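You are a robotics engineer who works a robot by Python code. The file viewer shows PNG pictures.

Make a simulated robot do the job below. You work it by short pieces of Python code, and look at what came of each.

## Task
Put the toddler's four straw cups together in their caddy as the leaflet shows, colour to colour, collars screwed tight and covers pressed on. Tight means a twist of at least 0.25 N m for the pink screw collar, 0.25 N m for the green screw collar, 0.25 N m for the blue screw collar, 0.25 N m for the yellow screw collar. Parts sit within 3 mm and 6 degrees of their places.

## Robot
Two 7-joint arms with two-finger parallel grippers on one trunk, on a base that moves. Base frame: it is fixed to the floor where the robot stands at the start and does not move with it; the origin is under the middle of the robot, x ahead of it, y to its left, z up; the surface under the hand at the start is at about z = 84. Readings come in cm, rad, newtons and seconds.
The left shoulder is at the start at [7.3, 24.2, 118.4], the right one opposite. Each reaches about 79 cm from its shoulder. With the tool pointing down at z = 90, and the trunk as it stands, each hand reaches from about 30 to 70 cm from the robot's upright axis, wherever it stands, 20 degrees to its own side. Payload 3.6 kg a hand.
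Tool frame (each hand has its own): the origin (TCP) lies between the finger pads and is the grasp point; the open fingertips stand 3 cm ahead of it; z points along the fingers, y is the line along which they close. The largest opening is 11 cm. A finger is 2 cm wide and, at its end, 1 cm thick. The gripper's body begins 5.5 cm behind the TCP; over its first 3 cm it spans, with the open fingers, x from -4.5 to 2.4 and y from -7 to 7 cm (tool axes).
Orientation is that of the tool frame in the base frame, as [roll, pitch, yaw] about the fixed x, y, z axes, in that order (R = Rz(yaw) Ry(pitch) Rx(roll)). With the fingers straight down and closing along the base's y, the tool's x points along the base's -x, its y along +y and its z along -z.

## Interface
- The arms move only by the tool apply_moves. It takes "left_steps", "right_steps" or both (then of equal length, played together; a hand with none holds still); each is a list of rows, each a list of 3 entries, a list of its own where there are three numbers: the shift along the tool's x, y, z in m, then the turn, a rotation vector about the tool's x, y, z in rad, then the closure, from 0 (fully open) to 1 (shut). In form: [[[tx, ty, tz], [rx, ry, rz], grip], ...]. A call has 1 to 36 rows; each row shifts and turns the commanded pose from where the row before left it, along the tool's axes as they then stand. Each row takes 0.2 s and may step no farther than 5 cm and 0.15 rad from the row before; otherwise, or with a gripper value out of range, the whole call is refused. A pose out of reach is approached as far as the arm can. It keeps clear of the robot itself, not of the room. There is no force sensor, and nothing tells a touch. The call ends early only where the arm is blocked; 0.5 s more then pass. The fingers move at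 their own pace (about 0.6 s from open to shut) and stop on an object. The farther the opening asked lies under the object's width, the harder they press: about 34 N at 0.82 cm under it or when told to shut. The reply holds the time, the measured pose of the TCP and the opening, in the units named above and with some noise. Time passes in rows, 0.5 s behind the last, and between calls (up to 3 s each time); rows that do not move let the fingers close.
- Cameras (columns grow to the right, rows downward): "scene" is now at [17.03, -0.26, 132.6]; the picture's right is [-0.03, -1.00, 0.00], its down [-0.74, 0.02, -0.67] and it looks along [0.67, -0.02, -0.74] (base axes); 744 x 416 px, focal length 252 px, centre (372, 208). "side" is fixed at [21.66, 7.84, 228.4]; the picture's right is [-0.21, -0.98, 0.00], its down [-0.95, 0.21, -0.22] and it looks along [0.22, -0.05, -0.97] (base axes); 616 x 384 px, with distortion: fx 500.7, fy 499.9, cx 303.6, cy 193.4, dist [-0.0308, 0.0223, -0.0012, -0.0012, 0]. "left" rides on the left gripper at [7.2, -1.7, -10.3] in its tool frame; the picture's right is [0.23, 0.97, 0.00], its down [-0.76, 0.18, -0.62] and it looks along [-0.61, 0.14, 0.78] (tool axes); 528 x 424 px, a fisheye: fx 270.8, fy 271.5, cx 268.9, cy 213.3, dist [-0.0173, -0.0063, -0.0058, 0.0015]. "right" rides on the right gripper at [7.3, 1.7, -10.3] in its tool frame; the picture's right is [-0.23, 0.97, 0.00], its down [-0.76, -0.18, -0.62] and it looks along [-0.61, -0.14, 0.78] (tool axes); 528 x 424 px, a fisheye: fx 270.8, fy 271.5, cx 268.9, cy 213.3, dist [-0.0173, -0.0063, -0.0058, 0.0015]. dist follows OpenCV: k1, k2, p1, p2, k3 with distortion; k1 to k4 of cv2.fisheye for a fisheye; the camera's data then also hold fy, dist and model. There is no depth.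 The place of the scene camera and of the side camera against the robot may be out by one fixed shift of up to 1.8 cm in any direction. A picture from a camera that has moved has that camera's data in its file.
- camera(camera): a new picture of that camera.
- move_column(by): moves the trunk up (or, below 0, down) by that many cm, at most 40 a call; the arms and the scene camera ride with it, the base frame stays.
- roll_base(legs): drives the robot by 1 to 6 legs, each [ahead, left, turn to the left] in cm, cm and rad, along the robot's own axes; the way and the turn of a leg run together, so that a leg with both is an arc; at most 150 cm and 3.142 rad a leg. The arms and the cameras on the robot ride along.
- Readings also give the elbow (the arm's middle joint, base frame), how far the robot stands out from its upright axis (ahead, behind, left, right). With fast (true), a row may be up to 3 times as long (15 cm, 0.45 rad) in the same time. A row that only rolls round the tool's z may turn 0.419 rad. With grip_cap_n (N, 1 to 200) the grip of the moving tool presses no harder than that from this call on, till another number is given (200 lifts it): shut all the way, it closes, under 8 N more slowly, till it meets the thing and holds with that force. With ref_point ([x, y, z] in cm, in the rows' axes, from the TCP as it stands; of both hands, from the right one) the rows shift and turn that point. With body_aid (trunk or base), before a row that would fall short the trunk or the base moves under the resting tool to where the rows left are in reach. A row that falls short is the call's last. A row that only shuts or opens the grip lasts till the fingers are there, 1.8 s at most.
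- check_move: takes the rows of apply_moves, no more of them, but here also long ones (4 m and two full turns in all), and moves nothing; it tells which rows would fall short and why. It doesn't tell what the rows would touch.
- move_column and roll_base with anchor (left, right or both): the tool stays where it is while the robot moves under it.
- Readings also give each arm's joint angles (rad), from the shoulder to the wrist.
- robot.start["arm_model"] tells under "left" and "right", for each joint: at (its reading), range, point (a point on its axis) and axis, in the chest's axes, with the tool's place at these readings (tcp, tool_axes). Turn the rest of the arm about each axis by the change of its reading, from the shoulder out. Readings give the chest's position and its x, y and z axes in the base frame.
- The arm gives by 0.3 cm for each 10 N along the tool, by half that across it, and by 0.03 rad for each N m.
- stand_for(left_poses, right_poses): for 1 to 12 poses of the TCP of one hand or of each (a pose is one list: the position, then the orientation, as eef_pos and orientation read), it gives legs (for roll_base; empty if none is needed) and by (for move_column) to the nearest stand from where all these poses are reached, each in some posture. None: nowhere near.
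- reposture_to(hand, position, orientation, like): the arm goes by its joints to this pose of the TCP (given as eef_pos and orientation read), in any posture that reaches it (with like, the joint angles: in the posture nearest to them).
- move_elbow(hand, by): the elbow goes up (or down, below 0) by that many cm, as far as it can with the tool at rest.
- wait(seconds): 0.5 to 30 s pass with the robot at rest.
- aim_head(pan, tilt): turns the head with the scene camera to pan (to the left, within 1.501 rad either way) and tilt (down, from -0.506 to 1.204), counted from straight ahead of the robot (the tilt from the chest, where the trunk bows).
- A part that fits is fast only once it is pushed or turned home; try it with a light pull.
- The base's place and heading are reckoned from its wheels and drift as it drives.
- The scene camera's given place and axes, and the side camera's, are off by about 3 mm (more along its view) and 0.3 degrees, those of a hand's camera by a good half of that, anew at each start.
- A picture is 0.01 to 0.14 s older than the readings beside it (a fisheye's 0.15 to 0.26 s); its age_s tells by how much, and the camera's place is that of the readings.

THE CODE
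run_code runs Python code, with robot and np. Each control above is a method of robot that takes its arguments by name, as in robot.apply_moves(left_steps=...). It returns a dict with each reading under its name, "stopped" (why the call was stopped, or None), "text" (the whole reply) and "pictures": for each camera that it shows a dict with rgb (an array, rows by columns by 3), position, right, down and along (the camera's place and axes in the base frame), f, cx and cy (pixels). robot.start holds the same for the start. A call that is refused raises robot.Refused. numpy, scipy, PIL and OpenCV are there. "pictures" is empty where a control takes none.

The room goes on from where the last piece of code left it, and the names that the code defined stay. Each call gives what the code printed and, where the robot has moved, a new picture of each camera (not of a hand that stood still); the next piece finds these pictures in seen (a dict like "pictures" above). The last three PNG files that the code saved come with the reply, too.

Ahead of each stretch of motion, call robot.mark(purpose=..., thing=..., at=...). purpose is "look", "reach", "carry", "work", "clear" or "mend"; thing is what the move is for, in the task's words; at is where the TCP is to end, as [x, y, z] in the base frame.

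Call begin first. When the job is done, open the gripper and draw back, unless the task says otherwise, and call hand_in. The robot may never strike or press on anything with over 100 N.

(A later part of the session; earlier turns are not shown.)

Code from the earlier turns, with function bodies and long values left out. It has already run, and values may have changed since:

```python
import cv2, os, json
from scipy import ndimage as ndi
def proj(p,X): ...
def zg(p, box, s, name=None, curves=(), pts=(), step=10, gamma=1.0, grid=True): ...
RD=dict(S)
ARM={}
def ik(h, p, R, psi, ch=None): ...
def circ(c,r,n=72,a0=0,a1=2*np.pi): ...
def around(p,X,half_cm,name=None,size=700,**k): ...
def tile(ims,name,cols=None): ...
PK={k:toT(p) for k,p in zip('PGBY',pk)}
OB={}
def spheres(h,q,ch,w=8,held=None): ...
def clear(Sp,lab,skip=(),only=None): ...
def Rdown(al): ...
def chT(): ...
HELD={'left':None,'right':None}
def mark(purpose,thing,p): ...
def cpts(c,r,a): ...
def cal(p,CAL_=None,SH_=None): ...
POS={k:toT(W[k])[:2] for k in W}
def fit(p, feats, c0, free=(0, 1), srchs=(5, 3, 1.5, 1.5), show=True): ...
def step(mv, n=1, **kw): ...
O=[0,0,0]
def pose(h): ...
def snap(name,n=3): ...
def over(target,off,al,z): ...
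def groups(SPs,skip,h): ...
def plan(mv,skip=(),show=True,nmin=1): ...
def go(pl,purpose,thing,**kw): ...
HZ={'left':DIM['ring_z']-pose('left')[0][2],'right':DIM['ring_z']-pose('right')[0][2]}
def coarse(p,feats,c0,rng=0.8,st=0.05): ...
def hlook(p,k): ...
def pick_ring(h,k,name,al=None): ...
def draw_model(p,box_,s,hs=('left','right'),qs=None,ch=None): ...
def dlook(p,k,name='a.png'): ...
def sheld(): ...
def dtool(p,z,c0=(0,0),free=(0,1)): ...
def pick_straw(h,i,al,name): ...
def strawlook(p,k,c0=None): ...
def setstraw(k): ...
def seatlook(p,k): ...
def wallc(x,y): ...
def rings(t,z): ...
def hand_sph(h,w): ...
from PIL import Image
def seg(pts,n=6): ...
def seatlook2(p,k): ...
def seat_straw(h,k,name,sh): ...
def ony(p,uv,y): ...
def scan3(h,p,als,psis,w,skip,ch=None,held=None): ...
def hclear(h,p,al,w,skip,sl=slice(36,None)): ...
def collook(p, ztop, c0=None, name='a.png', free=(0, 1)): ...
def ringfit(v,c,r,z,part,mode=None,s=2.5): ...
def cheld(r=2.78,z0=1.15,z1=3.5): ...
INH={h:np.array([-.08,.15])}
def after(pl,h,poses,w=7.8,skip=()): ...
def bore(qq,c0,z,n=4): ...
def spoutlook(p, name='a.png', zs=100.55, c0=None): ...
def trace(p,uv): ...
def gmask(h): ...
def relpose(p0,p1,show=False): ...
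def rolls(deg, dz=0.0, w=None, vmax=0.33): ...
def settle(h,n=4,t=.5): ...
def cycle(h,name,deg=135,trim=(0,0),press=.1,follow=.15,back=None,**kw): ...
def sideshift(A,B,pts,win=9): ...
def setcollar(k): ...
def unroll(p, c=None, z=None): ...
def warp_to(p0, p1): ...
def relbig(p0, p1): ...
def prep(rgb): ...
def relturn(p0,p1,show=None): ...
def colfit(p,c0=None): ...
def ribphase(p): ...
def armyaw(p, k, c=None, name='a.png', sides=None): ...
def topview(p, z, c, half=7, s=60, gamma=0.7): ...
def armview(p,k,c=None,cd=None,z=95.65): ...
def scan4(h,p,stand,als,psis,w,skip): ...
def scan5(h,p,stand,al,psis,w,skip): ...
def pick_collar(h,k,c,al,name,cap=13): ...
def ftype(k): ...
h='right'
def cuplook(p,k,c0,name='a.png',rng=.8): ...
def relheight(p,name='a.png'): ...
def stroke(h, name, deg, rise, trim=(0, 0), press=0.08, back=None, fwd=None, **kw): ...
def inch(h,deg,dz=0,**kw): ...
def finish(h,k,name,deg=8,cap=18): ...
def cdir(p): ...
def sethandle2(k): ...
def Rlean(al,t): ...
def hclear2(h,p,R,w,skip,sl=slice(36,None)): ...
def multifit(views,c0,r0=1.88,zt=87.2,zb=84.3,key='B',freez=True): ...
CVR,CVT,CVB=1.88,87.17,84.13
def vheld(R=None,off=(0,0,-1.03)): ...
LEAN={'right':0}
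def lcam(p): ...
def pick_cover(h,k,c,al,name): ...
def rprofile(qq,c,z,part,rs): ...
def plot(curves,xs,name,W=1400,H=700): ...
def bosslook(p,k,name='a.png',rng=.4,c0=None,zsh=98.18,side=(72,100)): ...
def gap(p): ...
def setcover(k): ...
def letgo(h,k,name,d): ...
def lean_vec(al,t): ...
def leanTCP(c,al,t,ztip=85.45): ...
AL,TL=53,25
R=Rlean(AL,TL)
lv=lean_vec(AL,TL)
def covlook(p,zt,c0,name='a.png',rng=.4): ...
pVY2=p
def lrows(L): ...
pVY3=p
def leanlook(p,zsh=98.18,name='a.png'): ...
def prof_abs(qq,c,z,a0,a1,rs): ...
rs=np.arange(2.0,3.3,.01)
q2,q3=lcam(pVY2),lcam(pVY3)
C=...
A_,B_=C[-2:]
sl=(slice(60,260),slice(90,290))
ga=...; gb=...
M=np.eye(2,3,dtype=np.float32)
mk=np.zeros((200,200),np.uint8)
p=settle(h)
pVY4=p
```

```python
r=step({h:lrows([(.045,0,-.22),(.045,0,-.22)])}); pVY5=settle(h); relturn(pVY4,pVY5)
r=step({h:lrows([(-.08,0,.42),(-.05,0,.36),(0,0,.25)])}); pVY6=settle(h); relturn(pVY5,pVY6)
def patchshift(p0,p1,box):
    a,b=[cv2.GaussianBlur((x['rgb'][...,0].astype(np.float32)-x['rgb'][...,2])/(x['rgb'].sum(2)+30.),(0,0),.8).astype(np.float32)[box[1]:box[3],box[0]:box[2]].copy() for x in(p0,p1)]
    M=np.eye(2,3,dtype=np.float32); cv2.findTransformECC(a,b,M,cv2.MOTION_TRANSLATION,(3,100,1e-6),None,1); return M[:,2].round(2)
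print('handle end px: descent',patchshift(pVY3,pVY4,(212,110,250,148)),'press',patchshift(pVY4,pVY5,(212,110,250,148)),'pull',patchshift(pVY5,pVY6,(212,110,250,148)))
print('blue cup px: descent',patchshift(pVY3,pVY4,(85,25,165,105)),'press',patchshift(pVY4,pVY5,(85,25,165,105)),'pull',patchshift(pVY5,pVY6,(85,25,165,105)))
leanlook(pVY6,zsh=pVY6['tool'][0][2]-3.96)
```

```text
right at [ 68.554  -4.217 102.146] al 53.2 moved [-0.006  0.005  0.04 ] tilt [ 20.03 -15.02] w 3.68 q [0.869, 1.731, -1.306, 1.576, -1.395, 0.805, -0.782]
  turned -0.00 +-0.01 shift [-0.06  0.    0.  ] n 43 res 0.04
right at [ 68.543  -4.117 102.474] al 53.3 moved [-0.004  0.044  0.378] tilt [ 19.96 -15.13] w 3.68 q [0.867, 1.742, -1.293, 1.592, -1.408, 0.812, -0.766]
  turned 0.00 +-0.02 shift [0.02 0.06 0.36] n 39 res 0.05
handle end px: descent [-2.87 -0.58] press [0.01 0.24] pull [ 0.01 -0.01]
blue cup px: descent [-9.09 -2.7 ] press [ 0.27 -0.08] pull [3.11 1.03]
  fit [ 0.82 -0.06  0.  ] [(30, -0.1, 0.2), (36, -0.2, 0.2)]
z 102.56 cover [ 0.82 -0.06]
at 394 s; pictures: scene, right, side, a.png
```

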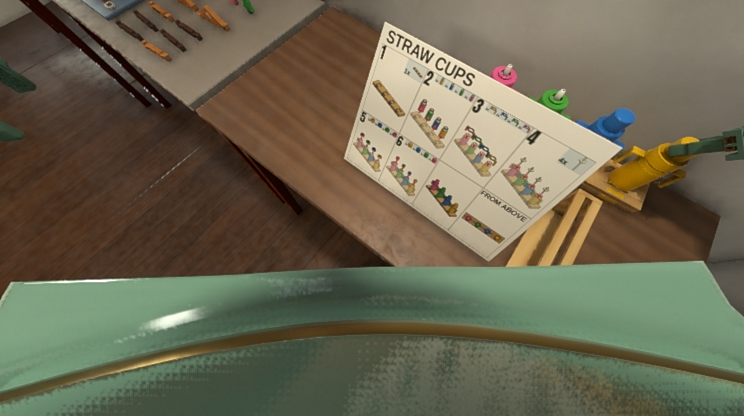

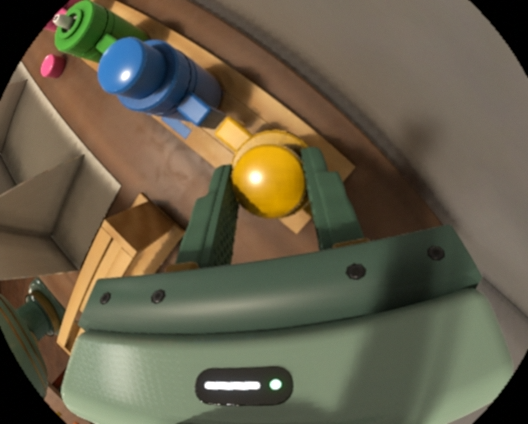

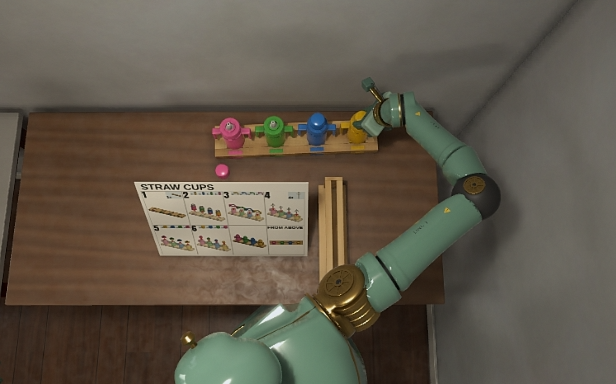

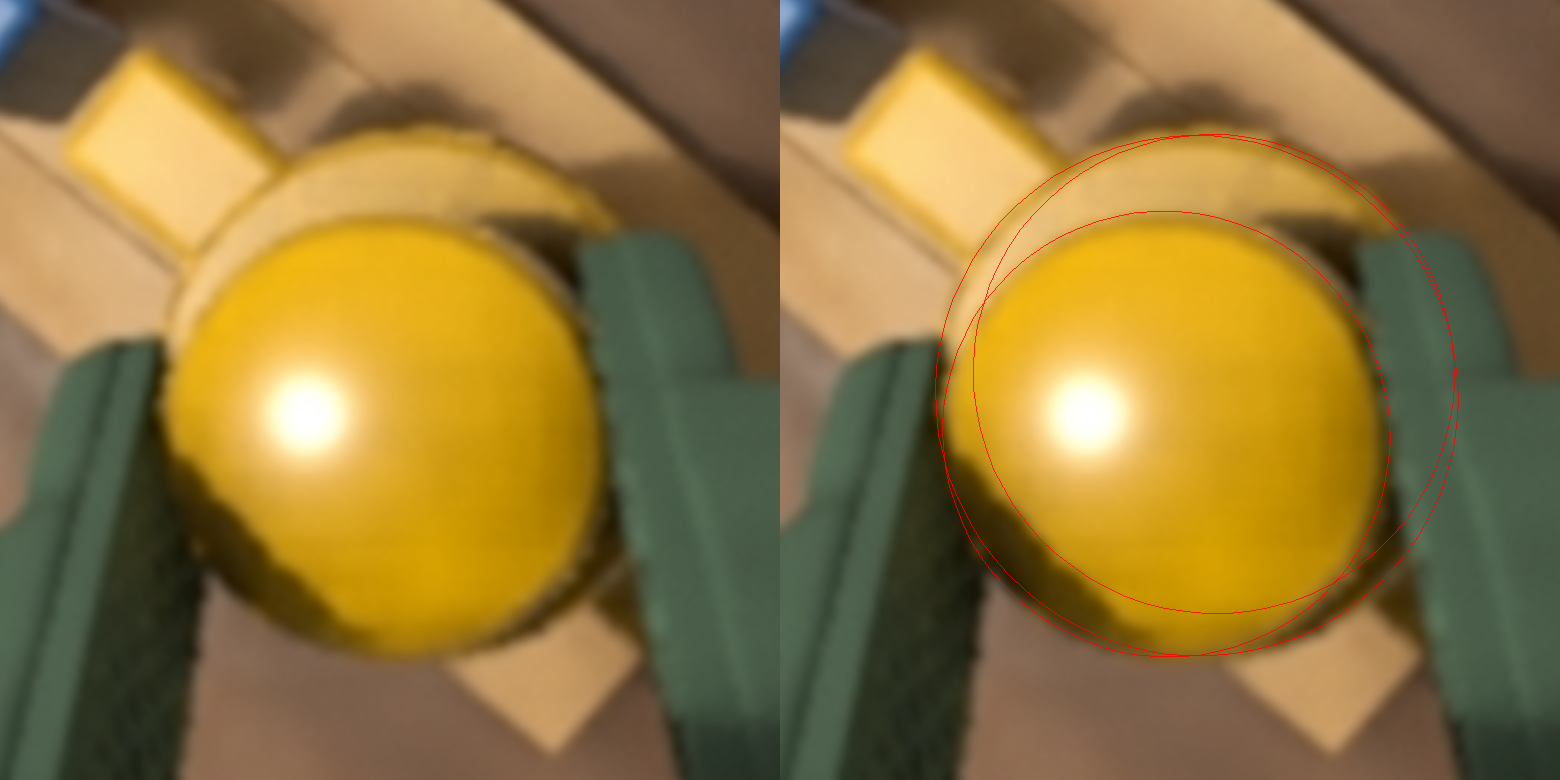

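```python
mark('work','yellow cover',[68.55,-4.2,102.1]); step({h:lrows([(0,0,-.23),(0,0,-.22)])})
mark('clear','yellow cover',pose(h)[0]); step({h:[(O,O,5.5)]}); HELD[h]=None; setcover('Y'); pVY7=snap(h,4); relturn(pVY5,pVY7)
p0=pose(h)[0]; c=POS['covG']; up=list(p0-5.5*R[:,2])
for ALG in(60,20,100):
    pl=plan({h:dict(w=[(up,AL,3,.9,lv),([48,-17,103],(AL+ALG)/2,6,1,lv*.3),([c[0],c[1],99],ALG,3),([c[0],c[1],94],ALG,0,.7)])})
    print(robot.check_move(right_steps=pl[h]['rows']+[[[0,0,.029],[0,0,0],pl[h]['g']]]*2)['text'])
    after(pl,h,seg([list(c)+[94,ALG],list(c)+[88.2,ALG]]),5.5,('covG',))
```

```text
right at [ 68.577  -4.16  102.048] al 53.1 moved [ 0.011  0.041 -0.509] tilt [ 20.04 -15.08] w 3.68 q [0.866, 1.735, -1.3, 1.581, -1.396, 0.806, -0.777]
right at [ 68.568  -4.172 101.931] al 53.1 moved [-0.009 -0.011 -0.116] tilt [ 20.03 -15.03] w 5.48 q [0.866, 1.733, -1.302, 1.58, -1.396, 0.803, -0.777]
  turned -0.08 +-0.02 shift [ 0.07  0.02 -0.16] n 40 res 0.05
  right 14 rows (halves): upper:  | hand: spoutY 6.0@1 | finger: spoutY 0.7@1, neckY 0.8@1, cupY 3.7@1
   q end [ 0.84  2.18 -2.1   2.14 -2.06  0.4  -0.35] margin j2 0.24 sw [64, 64, 54, 45, 35, 22, 21, 21] miss 0.00
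  arm to arm 39.1 | check: every row is in reach
every row is in reach
  then [ 1.08  2.04 -2.36  2.01 -2.26  0.39 -0.16] margin j3 0.21 sw 20 upper:  | hand:  | finger: table 1.0@6
  right 14 rows (halves): upper:  | hand: spoutY 6.0@1 | finger: spoutY 0.7@1, neckY 0.8@1, cupY 3.7@1
   q end [ 0.82  2.17 -2.09  2.14 -2.06  0.38  0.37] margin j2 0.25 sw [64, 64, 54, 45, 33, 20, 19, 20] miss 0.00
  arm to arm 39.1 | check: every row is in reach
every row is in reach
  then [ 1.06  2.03 -2.35  2.01 -2.27  0.37  0.56] margin j3 0.21 sw 19 upper:  | hand:  | finger: table 1.0@6
  right 14 rows (halves): upper:  | hand:  | finger: spoutY 0.7@1, neckY 0.8@1, cupY 3.7@1
   q end [ 0.86  2.18 -2.11  2.14 -2.05  0.41 -1.07] margin j2 0.24 sw [64, 63, 54, 46, 35, 23, 22, 22] miss 0.00
  arm to arm 39.1 | check: every row is in reach
every row is in reach
  then [ 1.1   2.04 -2.37  2.01 -2.26  0.39 -0.88] margin j3 0.20 sw 21 upper:  | hand:  | finger: table 1.0@6
at 395 s; pictures: scene, right, side
```

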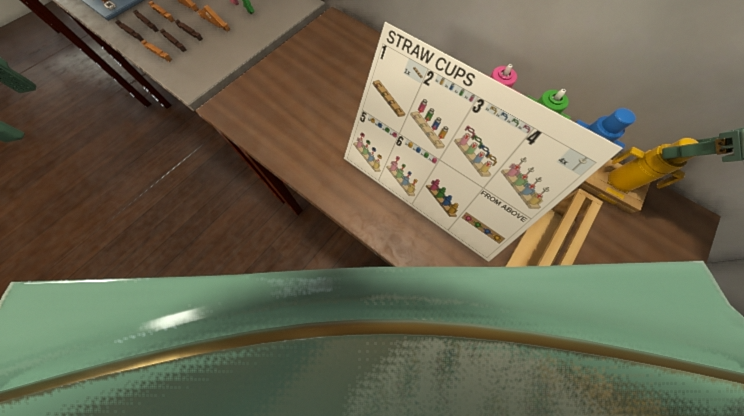

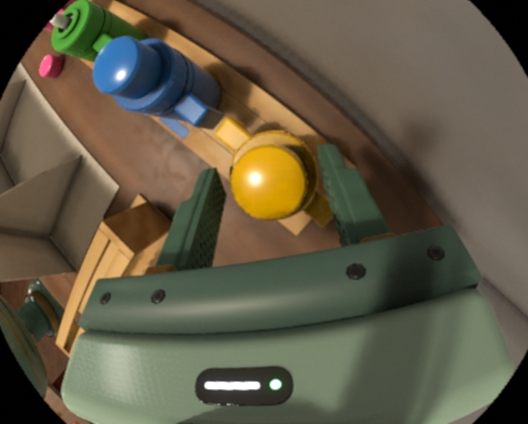

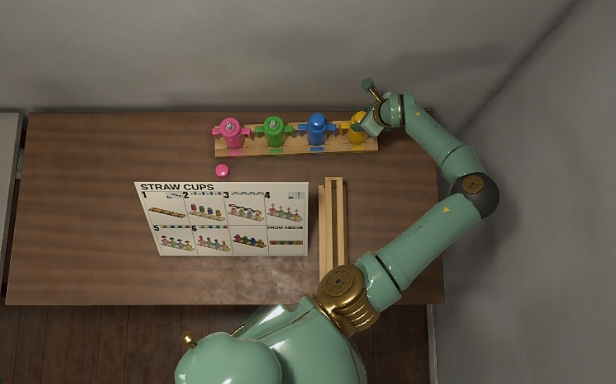

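```python
ALG=68
pl=plan({h:dict(w=[(up,AL,3,.9,lv),([48,-17,103],(AL+ALG)/2,6,1,lv*.3),([c[0],c[1],99],ALG,3),([c[0],c[1],94],ALG,0,.7)])})
r=go(pl,'reach','green cover'); LEAN[h]=0
def cover_at(p,c,name='a.png',rng=1.):
    q=cal(p); F=[(CVR,CVT,(105,255)),(CVR,CVB,(-45,45))]; v=fit(q,F,coarse(q,F,c,rng=rng),srchs=(2,1.5,1.5))
    around(q,v+[0,0,86],4,name,size=600,curves=[circ(v+[0,0,CVT],CVR),circ(v+[0,0,CVB],CVR)],grid=False,gamma=.7); return v
p=settle(h); pVG0=p; vG=cover_at(p,c); print(groups([spheres(h,RD[h+'_joint angles'],chT(),5.5)],(),h))
```

```text
right 14 rows (halves): upper:  | hand: spoutY 6.0@1 | finger: spoutY 0.7@1, neckY 0.8@1, cupY 3.7@1
   q end [ 0.85  2.18 -2.1   2.14 -2.05  0.4  -0.5 ] margin j2 0.24 sw [64, 64, 55, 46, 35, 22, 21, 21] miss 0.00
  arm to arm 39.1 | check: every row is in reach
right at [ 37.16 -20.7   93.89] al 68.0 err [ 0.094  0.056 -0.11 ] [ 0.13 -0.22 -0.04] w 5.48 q [0.918, 2.194, -2.138, 2.136, -2.053, 0.442, -0.546] sw 24
  fit [ 37.237 -21.207   0.   ] [(40, 0.2, 0.2), (40, 0.2, 0.2)]
upper:  | hand:  | finger: covG 3.6@1
at 399 s; pictures: scene, right, side, a.png
```

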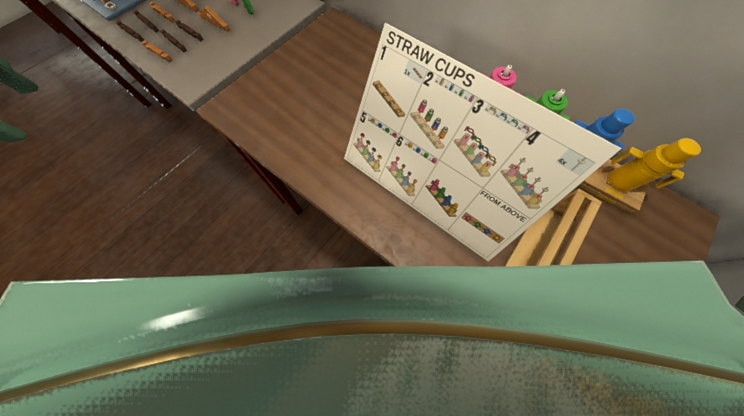

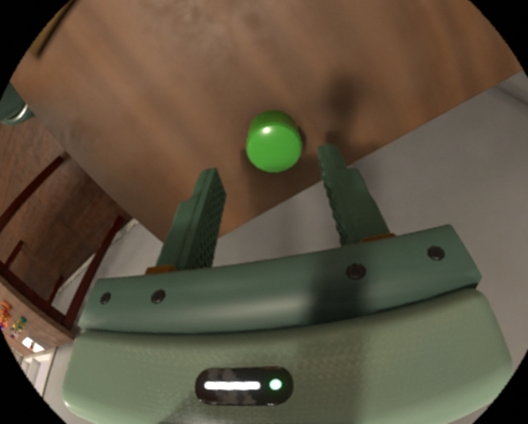

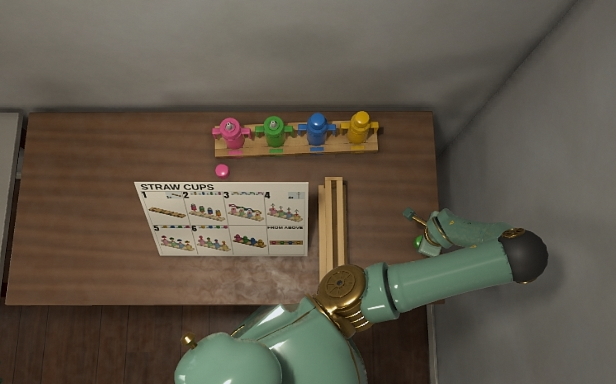

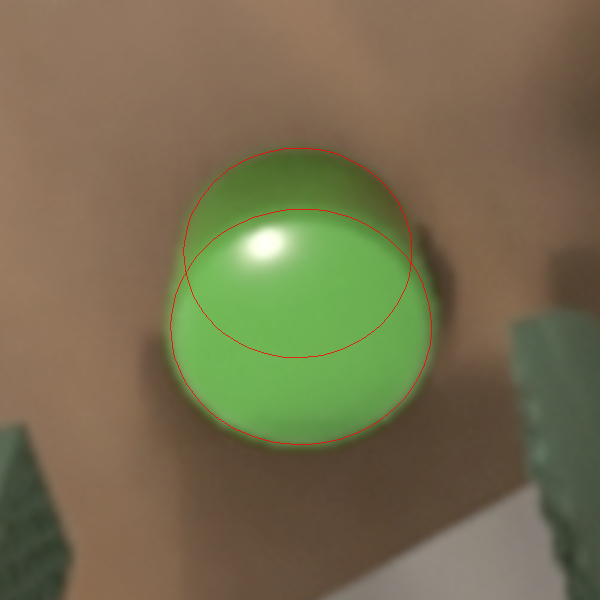

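```python
print(pose('right'))
print(POS, PK, HZ, INH, HELD)
```

```text
(array([ 37.149, -20.693,  93.925]), array([[ 0.376,  0.927,  0.004],
       [ 0.927, -0.376,  0.002],
       [ 0.003,  0.003, -1.   ]]))
{'s1': array([29.305,  4.157]), 's2': array([36.276,  3.901]), 's3': array([43.571,  4.143]), 's4': array([50.198,  4.26 ]), 'd1': array([29.238,  4.02 ]), 'd2': array([36.17 ,  3.941]), 'd3': array([43.408,  4.098]), 'd4': array([50.   ,  4.187]), 'rimY': array([55.576, -7.509]), 'rimG': array([34.282, -6.35 ]), 'rimB': array([27.01 , 29.888]), 'rimP': array([26.46 , 14.699]), 'tagB': array([65.175,  8.538]), 'lfBR': array([33.761, 11.507]), 'lfTR': array([48.99 , 11.349]), 'lfBL': array([33.861, 53.264]), 'covB': array([ 64.137, -14.323]), 'covG': array([ 37.066, -20.756]), 'covY': array([ 72.68, -14.37]), 'colY': array([46.662, -5.892]), 'colG': array([26.205, -7.157]), 'colB': array([25.572, 41.354]), 'rkFR': array([54.673,  1.781]), 'rkFL': array([54.559,  6.598]), 'rkNL': array([25.676,  6.539]), 'rkNR': array([25.527,  1.715]), 'rkB': array([25.617,  8.091]), 'cadFR': array([74.455, -9.206]), 'hG': array([ 29.37 , -19.025]), 'hY': array([ 45.616, -17.246]), 'colP': array([57.73, 24.06]), 'covP': array([58.3, 35.8]), 'hP': array([63.753, 49.009]), 'hB': array([ 65.119, -22.196]), 'lfTL': array([49.141, 53.701]), 'topP': array([67.8 , 32.55]), 'topG': array([68.24, 20.58]), 'topB': array([68.69,  8.6 ]), 'topY': array([69.13, -3.4 ]), 'dskB': array([68.52,  8.43]), 'dskG': array([68.13, 20.48]), 'dskY': array([68.96, -3.57])} {'P': array([67.66, 32.45, 86.9 ]), 'G': array([68.13, 20.48, 86.9 ]), 'B': array([68.52,  8.43, 86.9 ]), 'Y': array([68.96, -3.57, 86.9 ])} {'left': -1.1799999999999926, 'right': np.float64(-0.9211176025560519)} {'left': array([0.1 , 0.17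]), 'right': array([ 0.786, -0.04 ])} {'left': None, 'right': None}
at 399 s; pictures: none, as the robot has not moved
```

```python
print(vG, RD['right_joint angles'], RD['right_gripper_width'])
h='right'; p=snap(h,4); v=cover_at(p,vG,'a.png'); print(v); print(list(OB.keys()))
```

```text
[ 37.237 -21.207   0.   ] [0.918, 2.196, -2.138, 2.138, -2.053, 0.443, -0.546] 5.48
  fit [ 37.237 -21.205   0.   ] [(40, 0.2, 0.2), (40, 0.2, 0.2)]
[ 37.237 -21.205   0.   ]
['leaflet', 'leafbase', 'rack', 'table', 'wallB', 'wallR', 'caddy', 'covP', 'covG', 'cupP', 'cupG', 'cupY', 'cupB', 'neckP', 'neckG', 'neckB', 'neckY', 'hP', 'hG', 'hY', 'hB', 'spoutY', 'spoutP', 'spoutG', 'spoutB', 'gusR', 'gusL']
at 399 s; pictures: a.png
```

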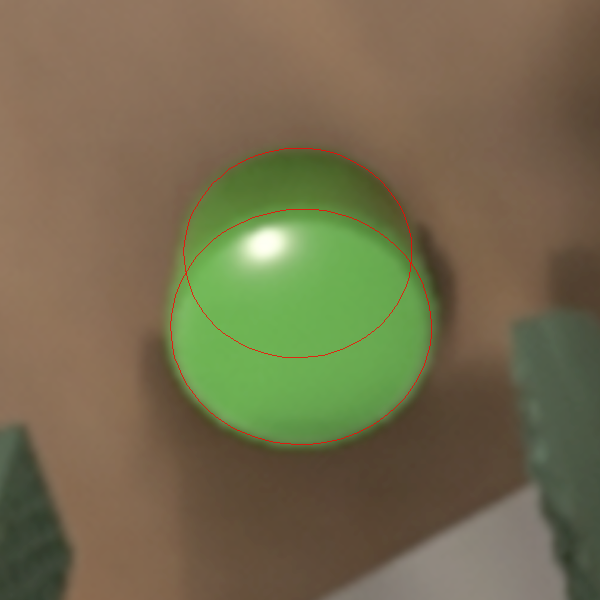

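```python
p=pick_cover(h,'covG',vG,68,'green cover')
A=90; tg=over(PK['G'],INH[h],A,0); print(tg)
c0=pose(h)[0]
for A in (75,90,105):
    tg=over(PK['G'],INH[h],A,0); print('A',A)
    pl=plan({h:dict(w=[([c0[0],c0[1],97],68,5),([56,-3,109.5],(68+A)/2,8),([tg[0],tg[1],109],A,2.5),([tg[0],tg[1],105],A,0,.5)])},skip=('table',))
```

```text
right 5 rows (halves): upper:  | hand:  | finger: 
   q end [ 1.13  2.05 -2.39  1.99 -2.21  0.4  -0.39] margin j3 0.18 sw [23, 23, 22, 21, 21, 21] miss 0.00
  arm to arm 39.1 | check: every row is in reach
right at [ 37.149 -21.222  88.184] al 67.9 err [-0.023 -0.041 -0.016] [ 0.13 -0.21 -0.07] w 5.48 q [1.124, 2.053, -2.386, 1.986, -2.208, 0.387, -0.38] sw 21
right at [ 37.154 -21.21   88.187] al 67.9 moved [0.005 0.012 0.003] tilt [ 0.12 -0.22] w 3.8 q [1.126, 2.053, -2.386, 1.986, -2.21, 0.389, -0.379]
  fit [ 0.022 -0.068  0.   ] [(40, 0.5, 0.5), (40, 0.1, 0.1)]
in hand [ 0.022 -0.068] -1.0235221457070764
[np.float64(68.06170657667538), np.float64(20.45785927118209), 0]
A 75
  right 19 rows (halves): upper:  | hand: wallB 4.3@35 | finger: spoutG 2.0@38, neckG 3.3@38, spoutB 4.9@27 | held: spoutG 0.5@38, neckG 2.2@38, spoutB 4.4@27
   q end [ 1.01  0.87 -0.76  1.36 -2.81  2.21 -1.11] margin j5 0.06 sw [21, 27, 45, 63, 103, 116, 117, 117] miss 0.00
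  arm to arm 39.1 | check: every row is in reach
A 90
  right 19 rows (halves): upper:  | hand: wallB 4.3@35 | finger: spoutG 2.0@38, neckG 3.3@38, spoutB 4.9@27 | held: spoutG 0.5@38, neckG 2.2@38, spoutB 4.3@27
   q end [ 1.    0.87 -0.75  1.36 -2.81  2.21 -1.38] margin j5 0.05 sw [21, 27, 44, 62, 104, 116, 117, 117] miss 0.00
  arm to arm 39.1 | check: every row is in reach
A 105
  right 19 rows (halves): upper:  | hand: wallB 4.3@35 | finger: spoutG 2.0@38, neckG 3.3@38, spoutB 5.0@27 | held: spoutG 0.5@38, neckG 2.2@38, spoutB 4.4@27
   q end [ 1.    0.87 -0.75  1.36 -2.81  2.21 -1.64] margin j5 0.05 sw [21, 27, 44, 62, 105, 116, 117, 117] miss 0.00
  arm to arm 39.1 | check: every row is in reach
at 401 s; pictures: scene, right, side, a.png
```

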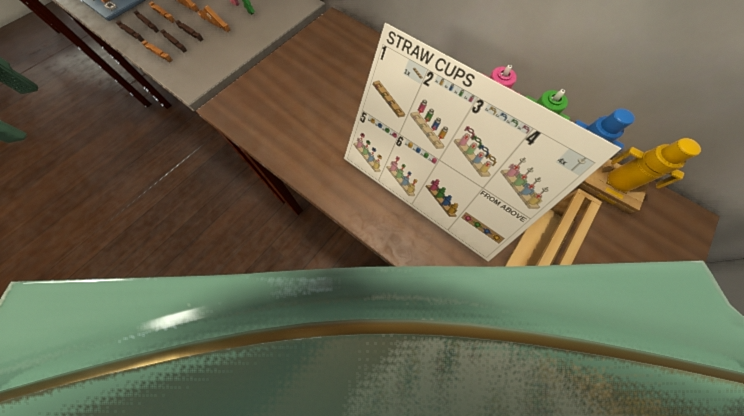

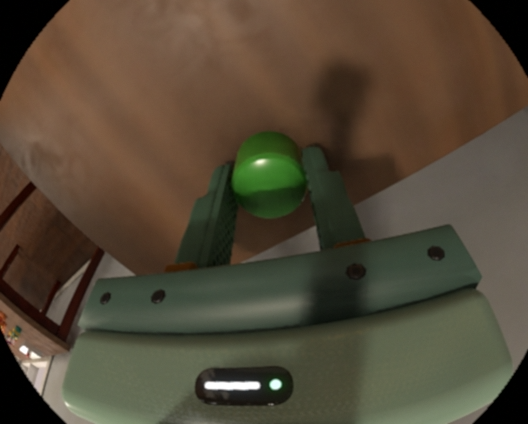

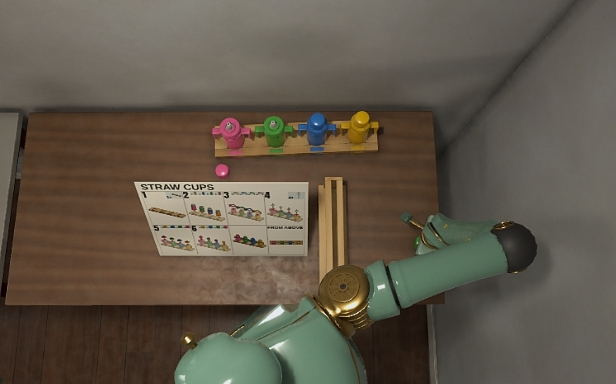

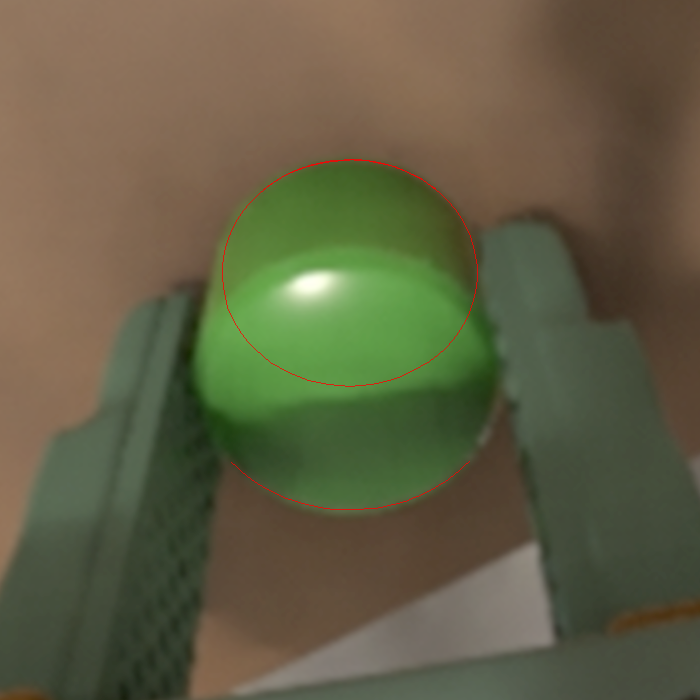

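```python
print(ARM['right']['rg'])
print(chT())
A=100; tg=over(PK['G'],INH[h],A,0)
pl=plan({h:dict(w=[([c0[0],c0[1],97],68,5),([57,-4,109.5],(68+A)/2,8),([tg[0],tg[1],109],A,2.5),([tg[0],tg[1],105],A,0,.5)])},skip=('table',))
print(np.array(pl[h]['qs']).round(2))
```

```text
[[-1.152  2.967]
 [-0.401  2.566]
 [-2.566  2.566]
 [ 0.035  2.513]
 [-2.862  2.862]
 [-2.862  2.862]
 [-3.002  3.002]]
(array([  4.059,  20.901, 130.65 ]), array([[ 0.765, -0.642,  0.047],
       [ 0.641,  0.767,  0.04 ],
       [-0.062,  0.   ,  0.998]]))
  right 19 rows (halves): upper:  | hand: wallB 4.2@35 | finger: spoutG 2.0@38, neckG 3.3@38, spoutB 4.8@27 | held: spoutG 0.5@38, neckG 2.2@38, spoutB 4.1@27
   q end [ 1.    0.87 -0.74  1.36 -2.82  2.22 -1.56] margin j5 0.04 sw [21, 27, 44, 62, 105, 116, 117, 117] miss 0.00
  arm to arm 39.1 | check: every row is in reach
[[ 1.08  2.08 -2.33  2.02 -2.18  0.4  -0.41]
 [ 0.98  2.13 -2.23  2.07 -2.11  0.41 -0.48]
 [ 0.86  2.2  -2.09  2.14 -1.99  0.42 -0.59]
 [ 0.76  2.26 -1.91  2.21 -1.86  0.5  -0.7 ]
 [ 0.73  2.26 -1.74  2.24 -1.81  0.62 -0.75]
 [ 0.7   2.24 -1.57  2.24 -1.77  0.75 -0.79]
 [ 0.68  2.2  -1.41  2.22 -1.73  0.88 -0.84]
 [ 0.65  2.14 -1.24  2.17 -1.71  1.01 -0.89]
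 [ 0.61  2.07 -1.07  2.11 -1.71  1.15 -0.93]
 [ 0.55  1.96 -0.88  2.04 -1.77  1.31 -0.96]
 [ 0.46  1.82 -0.66  1.97 -1.88  1.49 -1.  ]
 [ 0.36  1.56 -0.36  1.89 -2.18  1.83 -1.12]
 [ 0.6   1.29 -0.42  1.8  -2.55  2.19 -1.34]
 [ 0.83  1.15 -0.59  1.68 -2.69  2.29 -1.45]
 [ 0.98  1.02 -0.7   1.54 -2.77  2.32 -1.53]
 [ 1.07  0.91 -0.77  1.4  -2.82  2.31 -1.58]
 [ 1.04  0.88 -0.76  1.37 -2.82  2.26 -1.58]
 [ 1.01  0.87 -0.75  1.36 -2.82  2.23 -1.57]
 [ 1.    0.87 -0.74  1.36 -2.82  2.22 -1.56]]
at 401 s; pictures: scene, side
```

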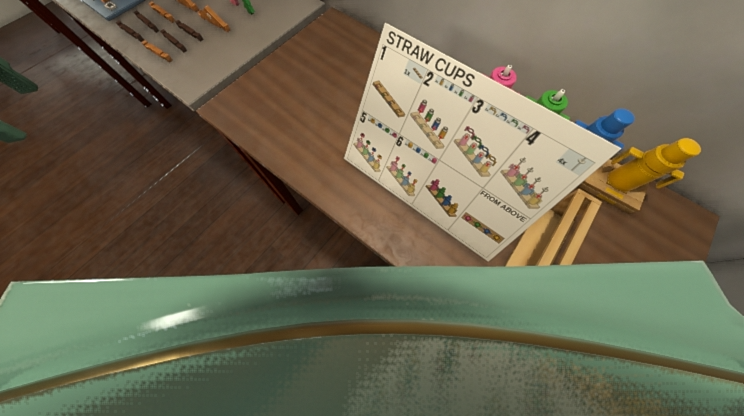

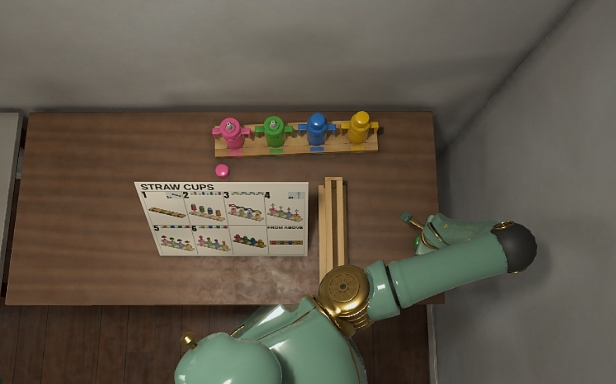

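```python
ch=chT()
def psiscan(p_,R_,w=3.8,skip=('table',),psis=range(0,131,15)):
    out=[]
    for ps in psis:
        sol=ik(h,np.array(p_),R_,np.radians(ps),ch)
        if not sol: out.append('%d:-'%ps); continue
        q=min(sol,key=lambda q:np.abs(q-np.array(RD[h+'_joint angles'])).sum())
        s,l=spheres(h,q,ch,w,HELD[h]); c=clear(s,l,skip,('upper','fore','wrist'))
        rg=ARM[h]['rg']; mg=np.minimum(q-rg[:,0],rg[:,1]-q)
        out.append('%d:%.1f(j%d %.2f)'%(ps,c[0],mg.argmin()+1,mg.min()))
    print(np.round(p_,1),' '.join(out))
for P_ in pl[h]['poses'][3::3]: psiscan(*P_)
psiscan([tg[0],tg[1],101.5],Rdown(100))
```

```text
[ 39.3 -19.3  98.2] 0:19.2(j4 0.30) 15:17.4(j4 0.30) 30:14.4(j2 0.29) 45:12.4(j2 0.20) 60:11.6(j2 0.10) 75:- 90:- 105:16.3(j1 0.10) 120:19.2(j7 0.15)
[ 48.2 -11.7 103.9] 0:19.3(j2 0.13) 15:19.3(j2 0.23) 30:19.3(j4 0.30) 45:16.0(j4 0.30) 60:13.1(j4 0.30) 75:11.6(j4 0.30) 90:11.6(j2 0.29) 105:13.1(j2 0.21) 120:16.1(j7 0.03)
[ 56.7  -3.  108.7] 0:15.3(j3 0.18) 15:15.3(j2 0.09) 30:15.3(j2 0.26) 45:15.3(j2 0.43) 60:15.3(j4 0.47) 75:15.3(j4 0.47) 90:15.2(j4 0.47) 105:15.3(j5 0.32) 120:15.3(j3 0.16)
[ 62.7   8.6 109.2] 0:- 15:- 30:11.9(j2 0.19) 45:11.9(j2 0.39) 60:11.9(j2 0.58) 75:11.9(j3 0.01) 90:11.9(j5 0.65) 105:11.9(j5 0.33) 120:11.9(j7 0.25)
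[ 67.9  20.  108.4] 0:- 15:- 30:6.7(j2 0.04) 45:6.7(j2 0.19) 60:6.7(j3 0.19) 75:6.7(j3 0.58) 90:6.7(j5 0.67) 105:6.7(j5 0.34) 120:-
[ 68.1  20.4 105. ] 0:- 15:- 30:6.5(j2 0.04) 45:6.5(j1 0.10) 60:6.5(j3 0.24) 75:6.5(j3 0.63) 90:6.5(j5 0.66) 105:6.5(j5 0.34) 120:-
[ 68.1  20.4 101.5] 0:- 15:- 30:6.5(j2 0.05) 45:- 60:6.5(j3 0.29) 75:6.5(j3 0.68) 90:6.5(j5 0.65) 105:6.5(j5 0.34) 120:6.5(j5 0.01)
at 401 s; pictures: none, as the robot has not moved
```

```python
A=112; tg=over(PK['G'],INH[h],A,0)
pl=plan({h:dict(w=[([c0[0],c0[1],97],68,5),([57,-4,109.5],(68+A)/2,8),([tg[0],tg[1],109],A,2.5),([tg[0],tg[1],103.1],A,0,.45)])},skip=('table','spoutG','neckG'))
go(pl,'carry','green cover'); p=settle(h); cc,vv=bosslook(p,'G'); print(cc-vv)
```

```text
right 20 rows (halves): upper:  | hand: wallB 4.3@35 | finger: cupG 4.3@40, hG 4.5@40, spoutB 4.9@27 | held: cupG 3.3@40, hG 3.3@40, spoutB 4.1@27
   q end [ 0.95  0.85 -0.72  1.34 -2.83  2.17 -1.76] margin j5 0.04 sw [21, 32, 55, 106, 117, 118] miss 0.00
  arm to arm 39.1 | check: every row is in reach
right at [ 68.105  20.6   103.003] al 112.2 err [ 0.03   0.166 -0.097] [-0.2   0.24  0.24] w 3.8 q [1.133, 0.932, -1.051, 1.33, -2.517, 1.963, -1.588] sw 105
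  fit [ 0.053 -0.045  0.   ] [(39, -0.1, 0.2), (30, 0.0, 0.2)]
   sign 1 [-0.03 -0.05]
   sign -1 [-0.61  0.28]
z 102.95 expected [-0.11  0.04] collar [-0.03 -0.05] cover [ 0.05 -0.05]
[-0.084 -0.004]
at 406 s; pictures: scene, right, side, a.png
```

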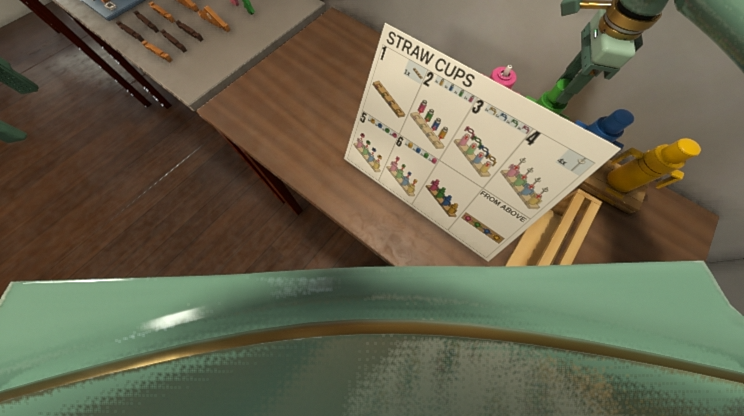

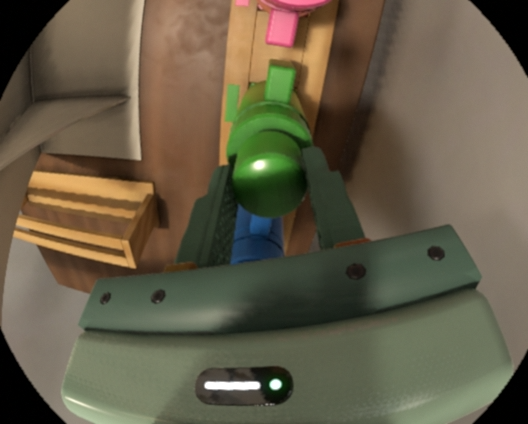

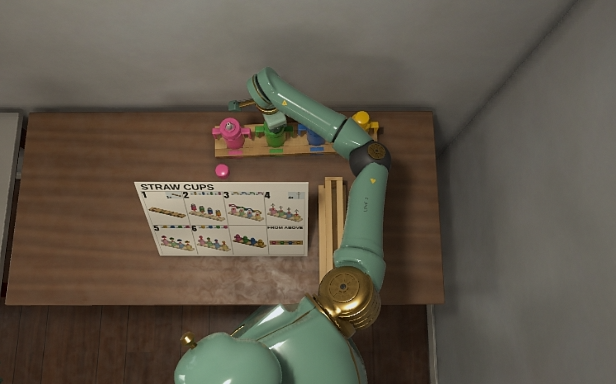

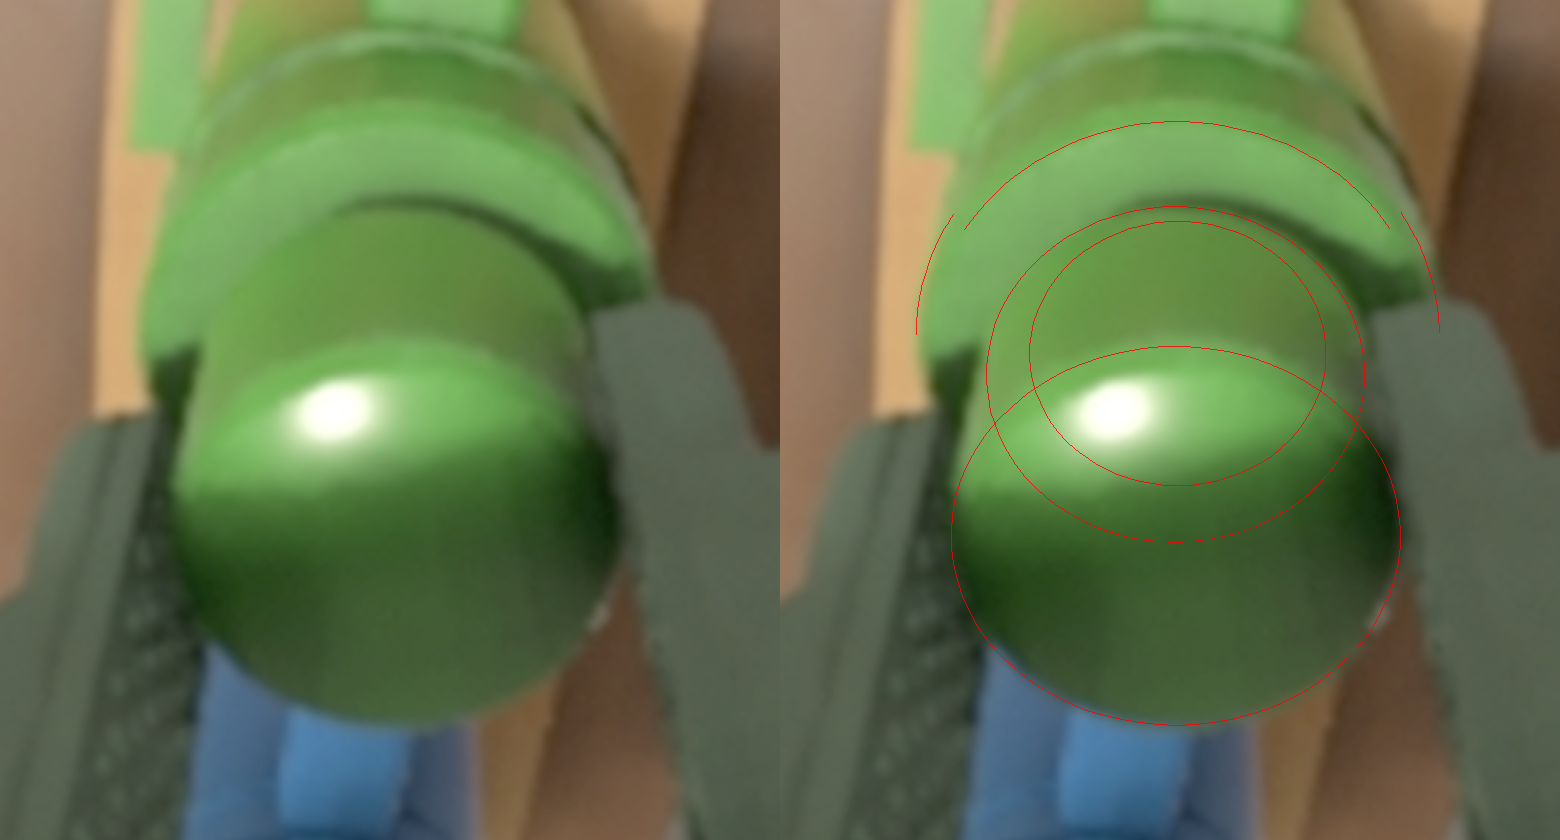

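```python
mark('work','green cover',np.r_[PK['G'][:2],102.15]); p0=p
d=np.array([-0.09,0.0])
step({h:[([d[0],-d[1],.2],O,None),([0,0,.42],O,None),([0,0,.43],O,None)]})
p1=settle(h); print(p1['tool'][0]); gap(p1); bosslook(p1,'G')
```

```text
right at [ 68.111  20.471 102.182] al 112.3 moved [-0.016 -0.125 -0.773] tilt [ 0.04 -0.04] w 3.8 q [1.114, 0.93, -1.045, 1.323, -2.513, 1.934, -1.58]
[ 68.122  20.475 102.174]
  fit [ 0.042 -0.053  0.   ] [(32, -0.2, 0.2), (40, 0.0, 0.1)]
  foot edge 1.88 shoulder edge 2.60
  fit [ 0.042 -0.053  0.   ] [(32, -0.2, 0.2), (40, 0.0, 0.1)]
   sign 1 [ 0.09 -0.04]
   sign -1 [-0.44  0.43]
z 102.17 expected [ 0.   -0.01] collar [ 0.09 -0.04] cover [ 0.04 -0.05]
at 408 s; pictures: scene, right, side, a.png
```

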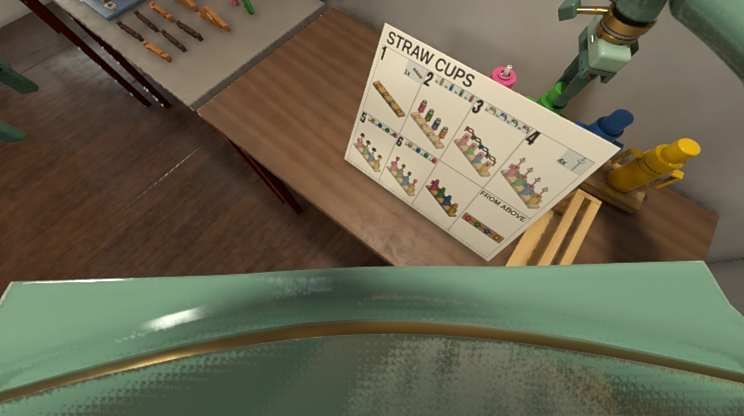

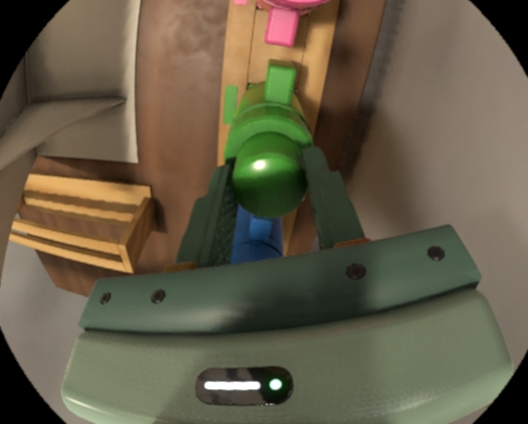

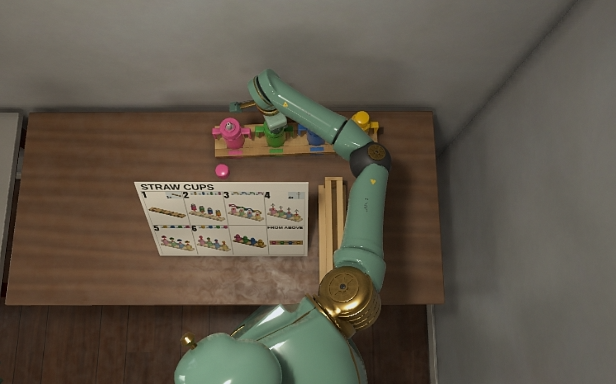

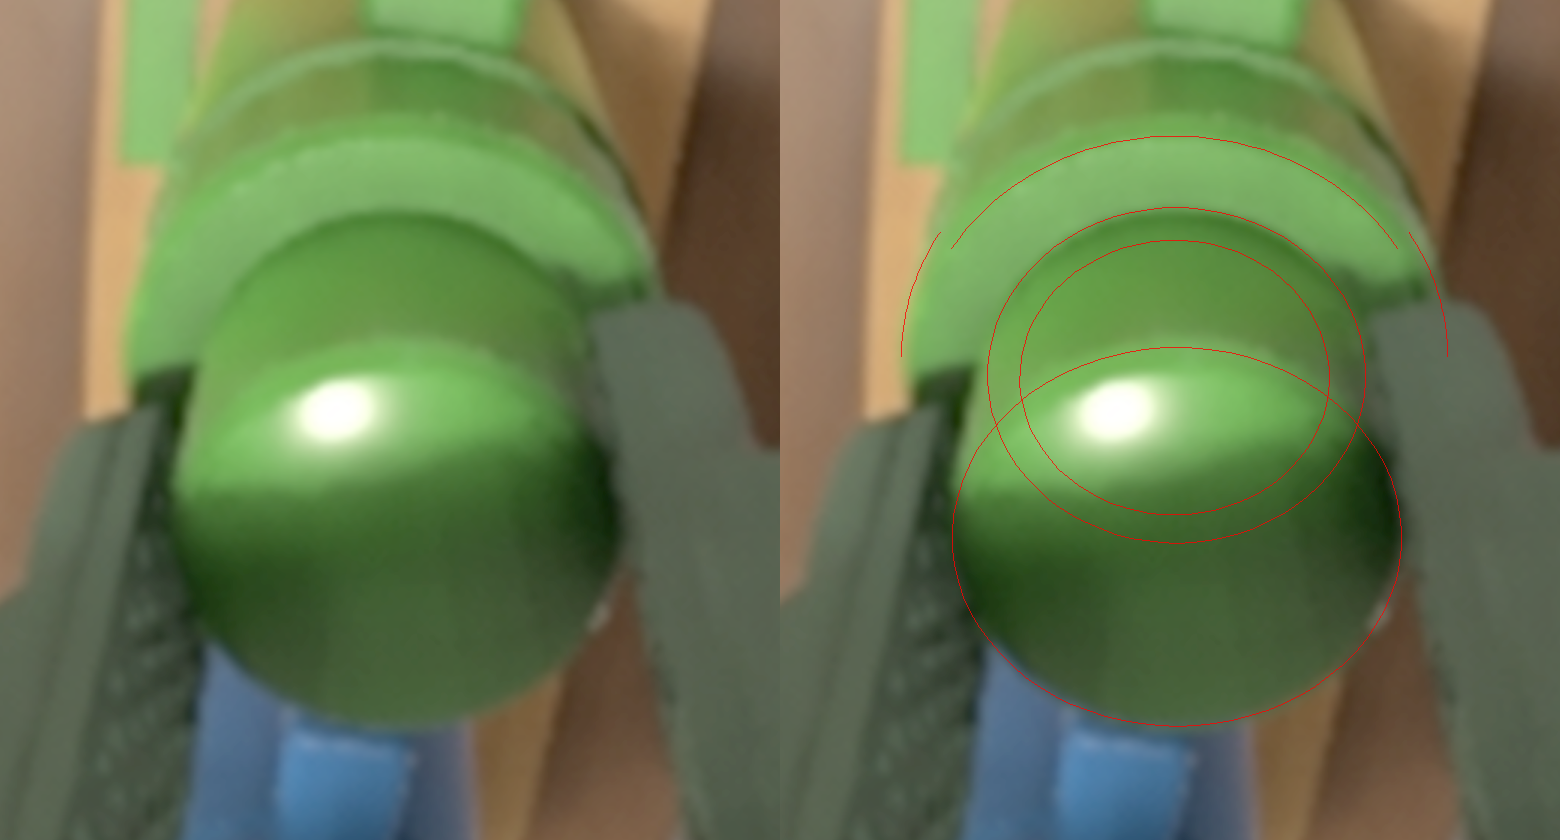

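```python
step({h:[([0,0,.25],O,None)]*2}); p2=snap(h,3); gap(p2)
step({h:[([0,0,-.37],O,None)]*3}); p3=settle(h); print(p3['tool'][0]); gap(p3); bosslook(p3,'G',zsh=98.18+p3['tool'][0][2]-102.17)
```

```text
right at [ 68.087  20.471 102.159] al 112.3 moved [-0.035 -0.004 -0.015] tilt [ 0.05 -0.06] w 3.8 q [1.114, 0.929, -1.045, 1.321, -2.513, 1.932, -1.58]
  fit [ 0.042 -0.054  0.   ] [(32, -0.2, 0.3), (40, 0.0, 0.1)]
  foot edge 1.87 shoulder edge 2.60
right at [ 68.044  20.459 102.451] al 112.4 moved [-0.043 -0.012  0.292] tilt [-0.01  0.02] w 3.8 q [1.121, 0.934, -1.051, 1.33, -2.51, 1.939, -1.58]
[ 68.051  20.449 102.468]
  fit [ 0.04 -0.05  0.  ] [(39, -0.2, 0.3), (40, 0.0, 0.1)]
  foot edge 1.88 shoulder edge 2.60
  fit [ 0.04 -0.05  0.  ] [(39, -0.2, 0.3), (40, 0.0, 0.1)]
   sign 1 [ 0.09 -0.04]
   sign -1 [-0.33  0.27]
z 102.47 expected [-0.   -0.08] collar [ 0.09 -0.04] cover [ 0.04 -0.05]
at 410 s; pictures: scene, side, a.png
```

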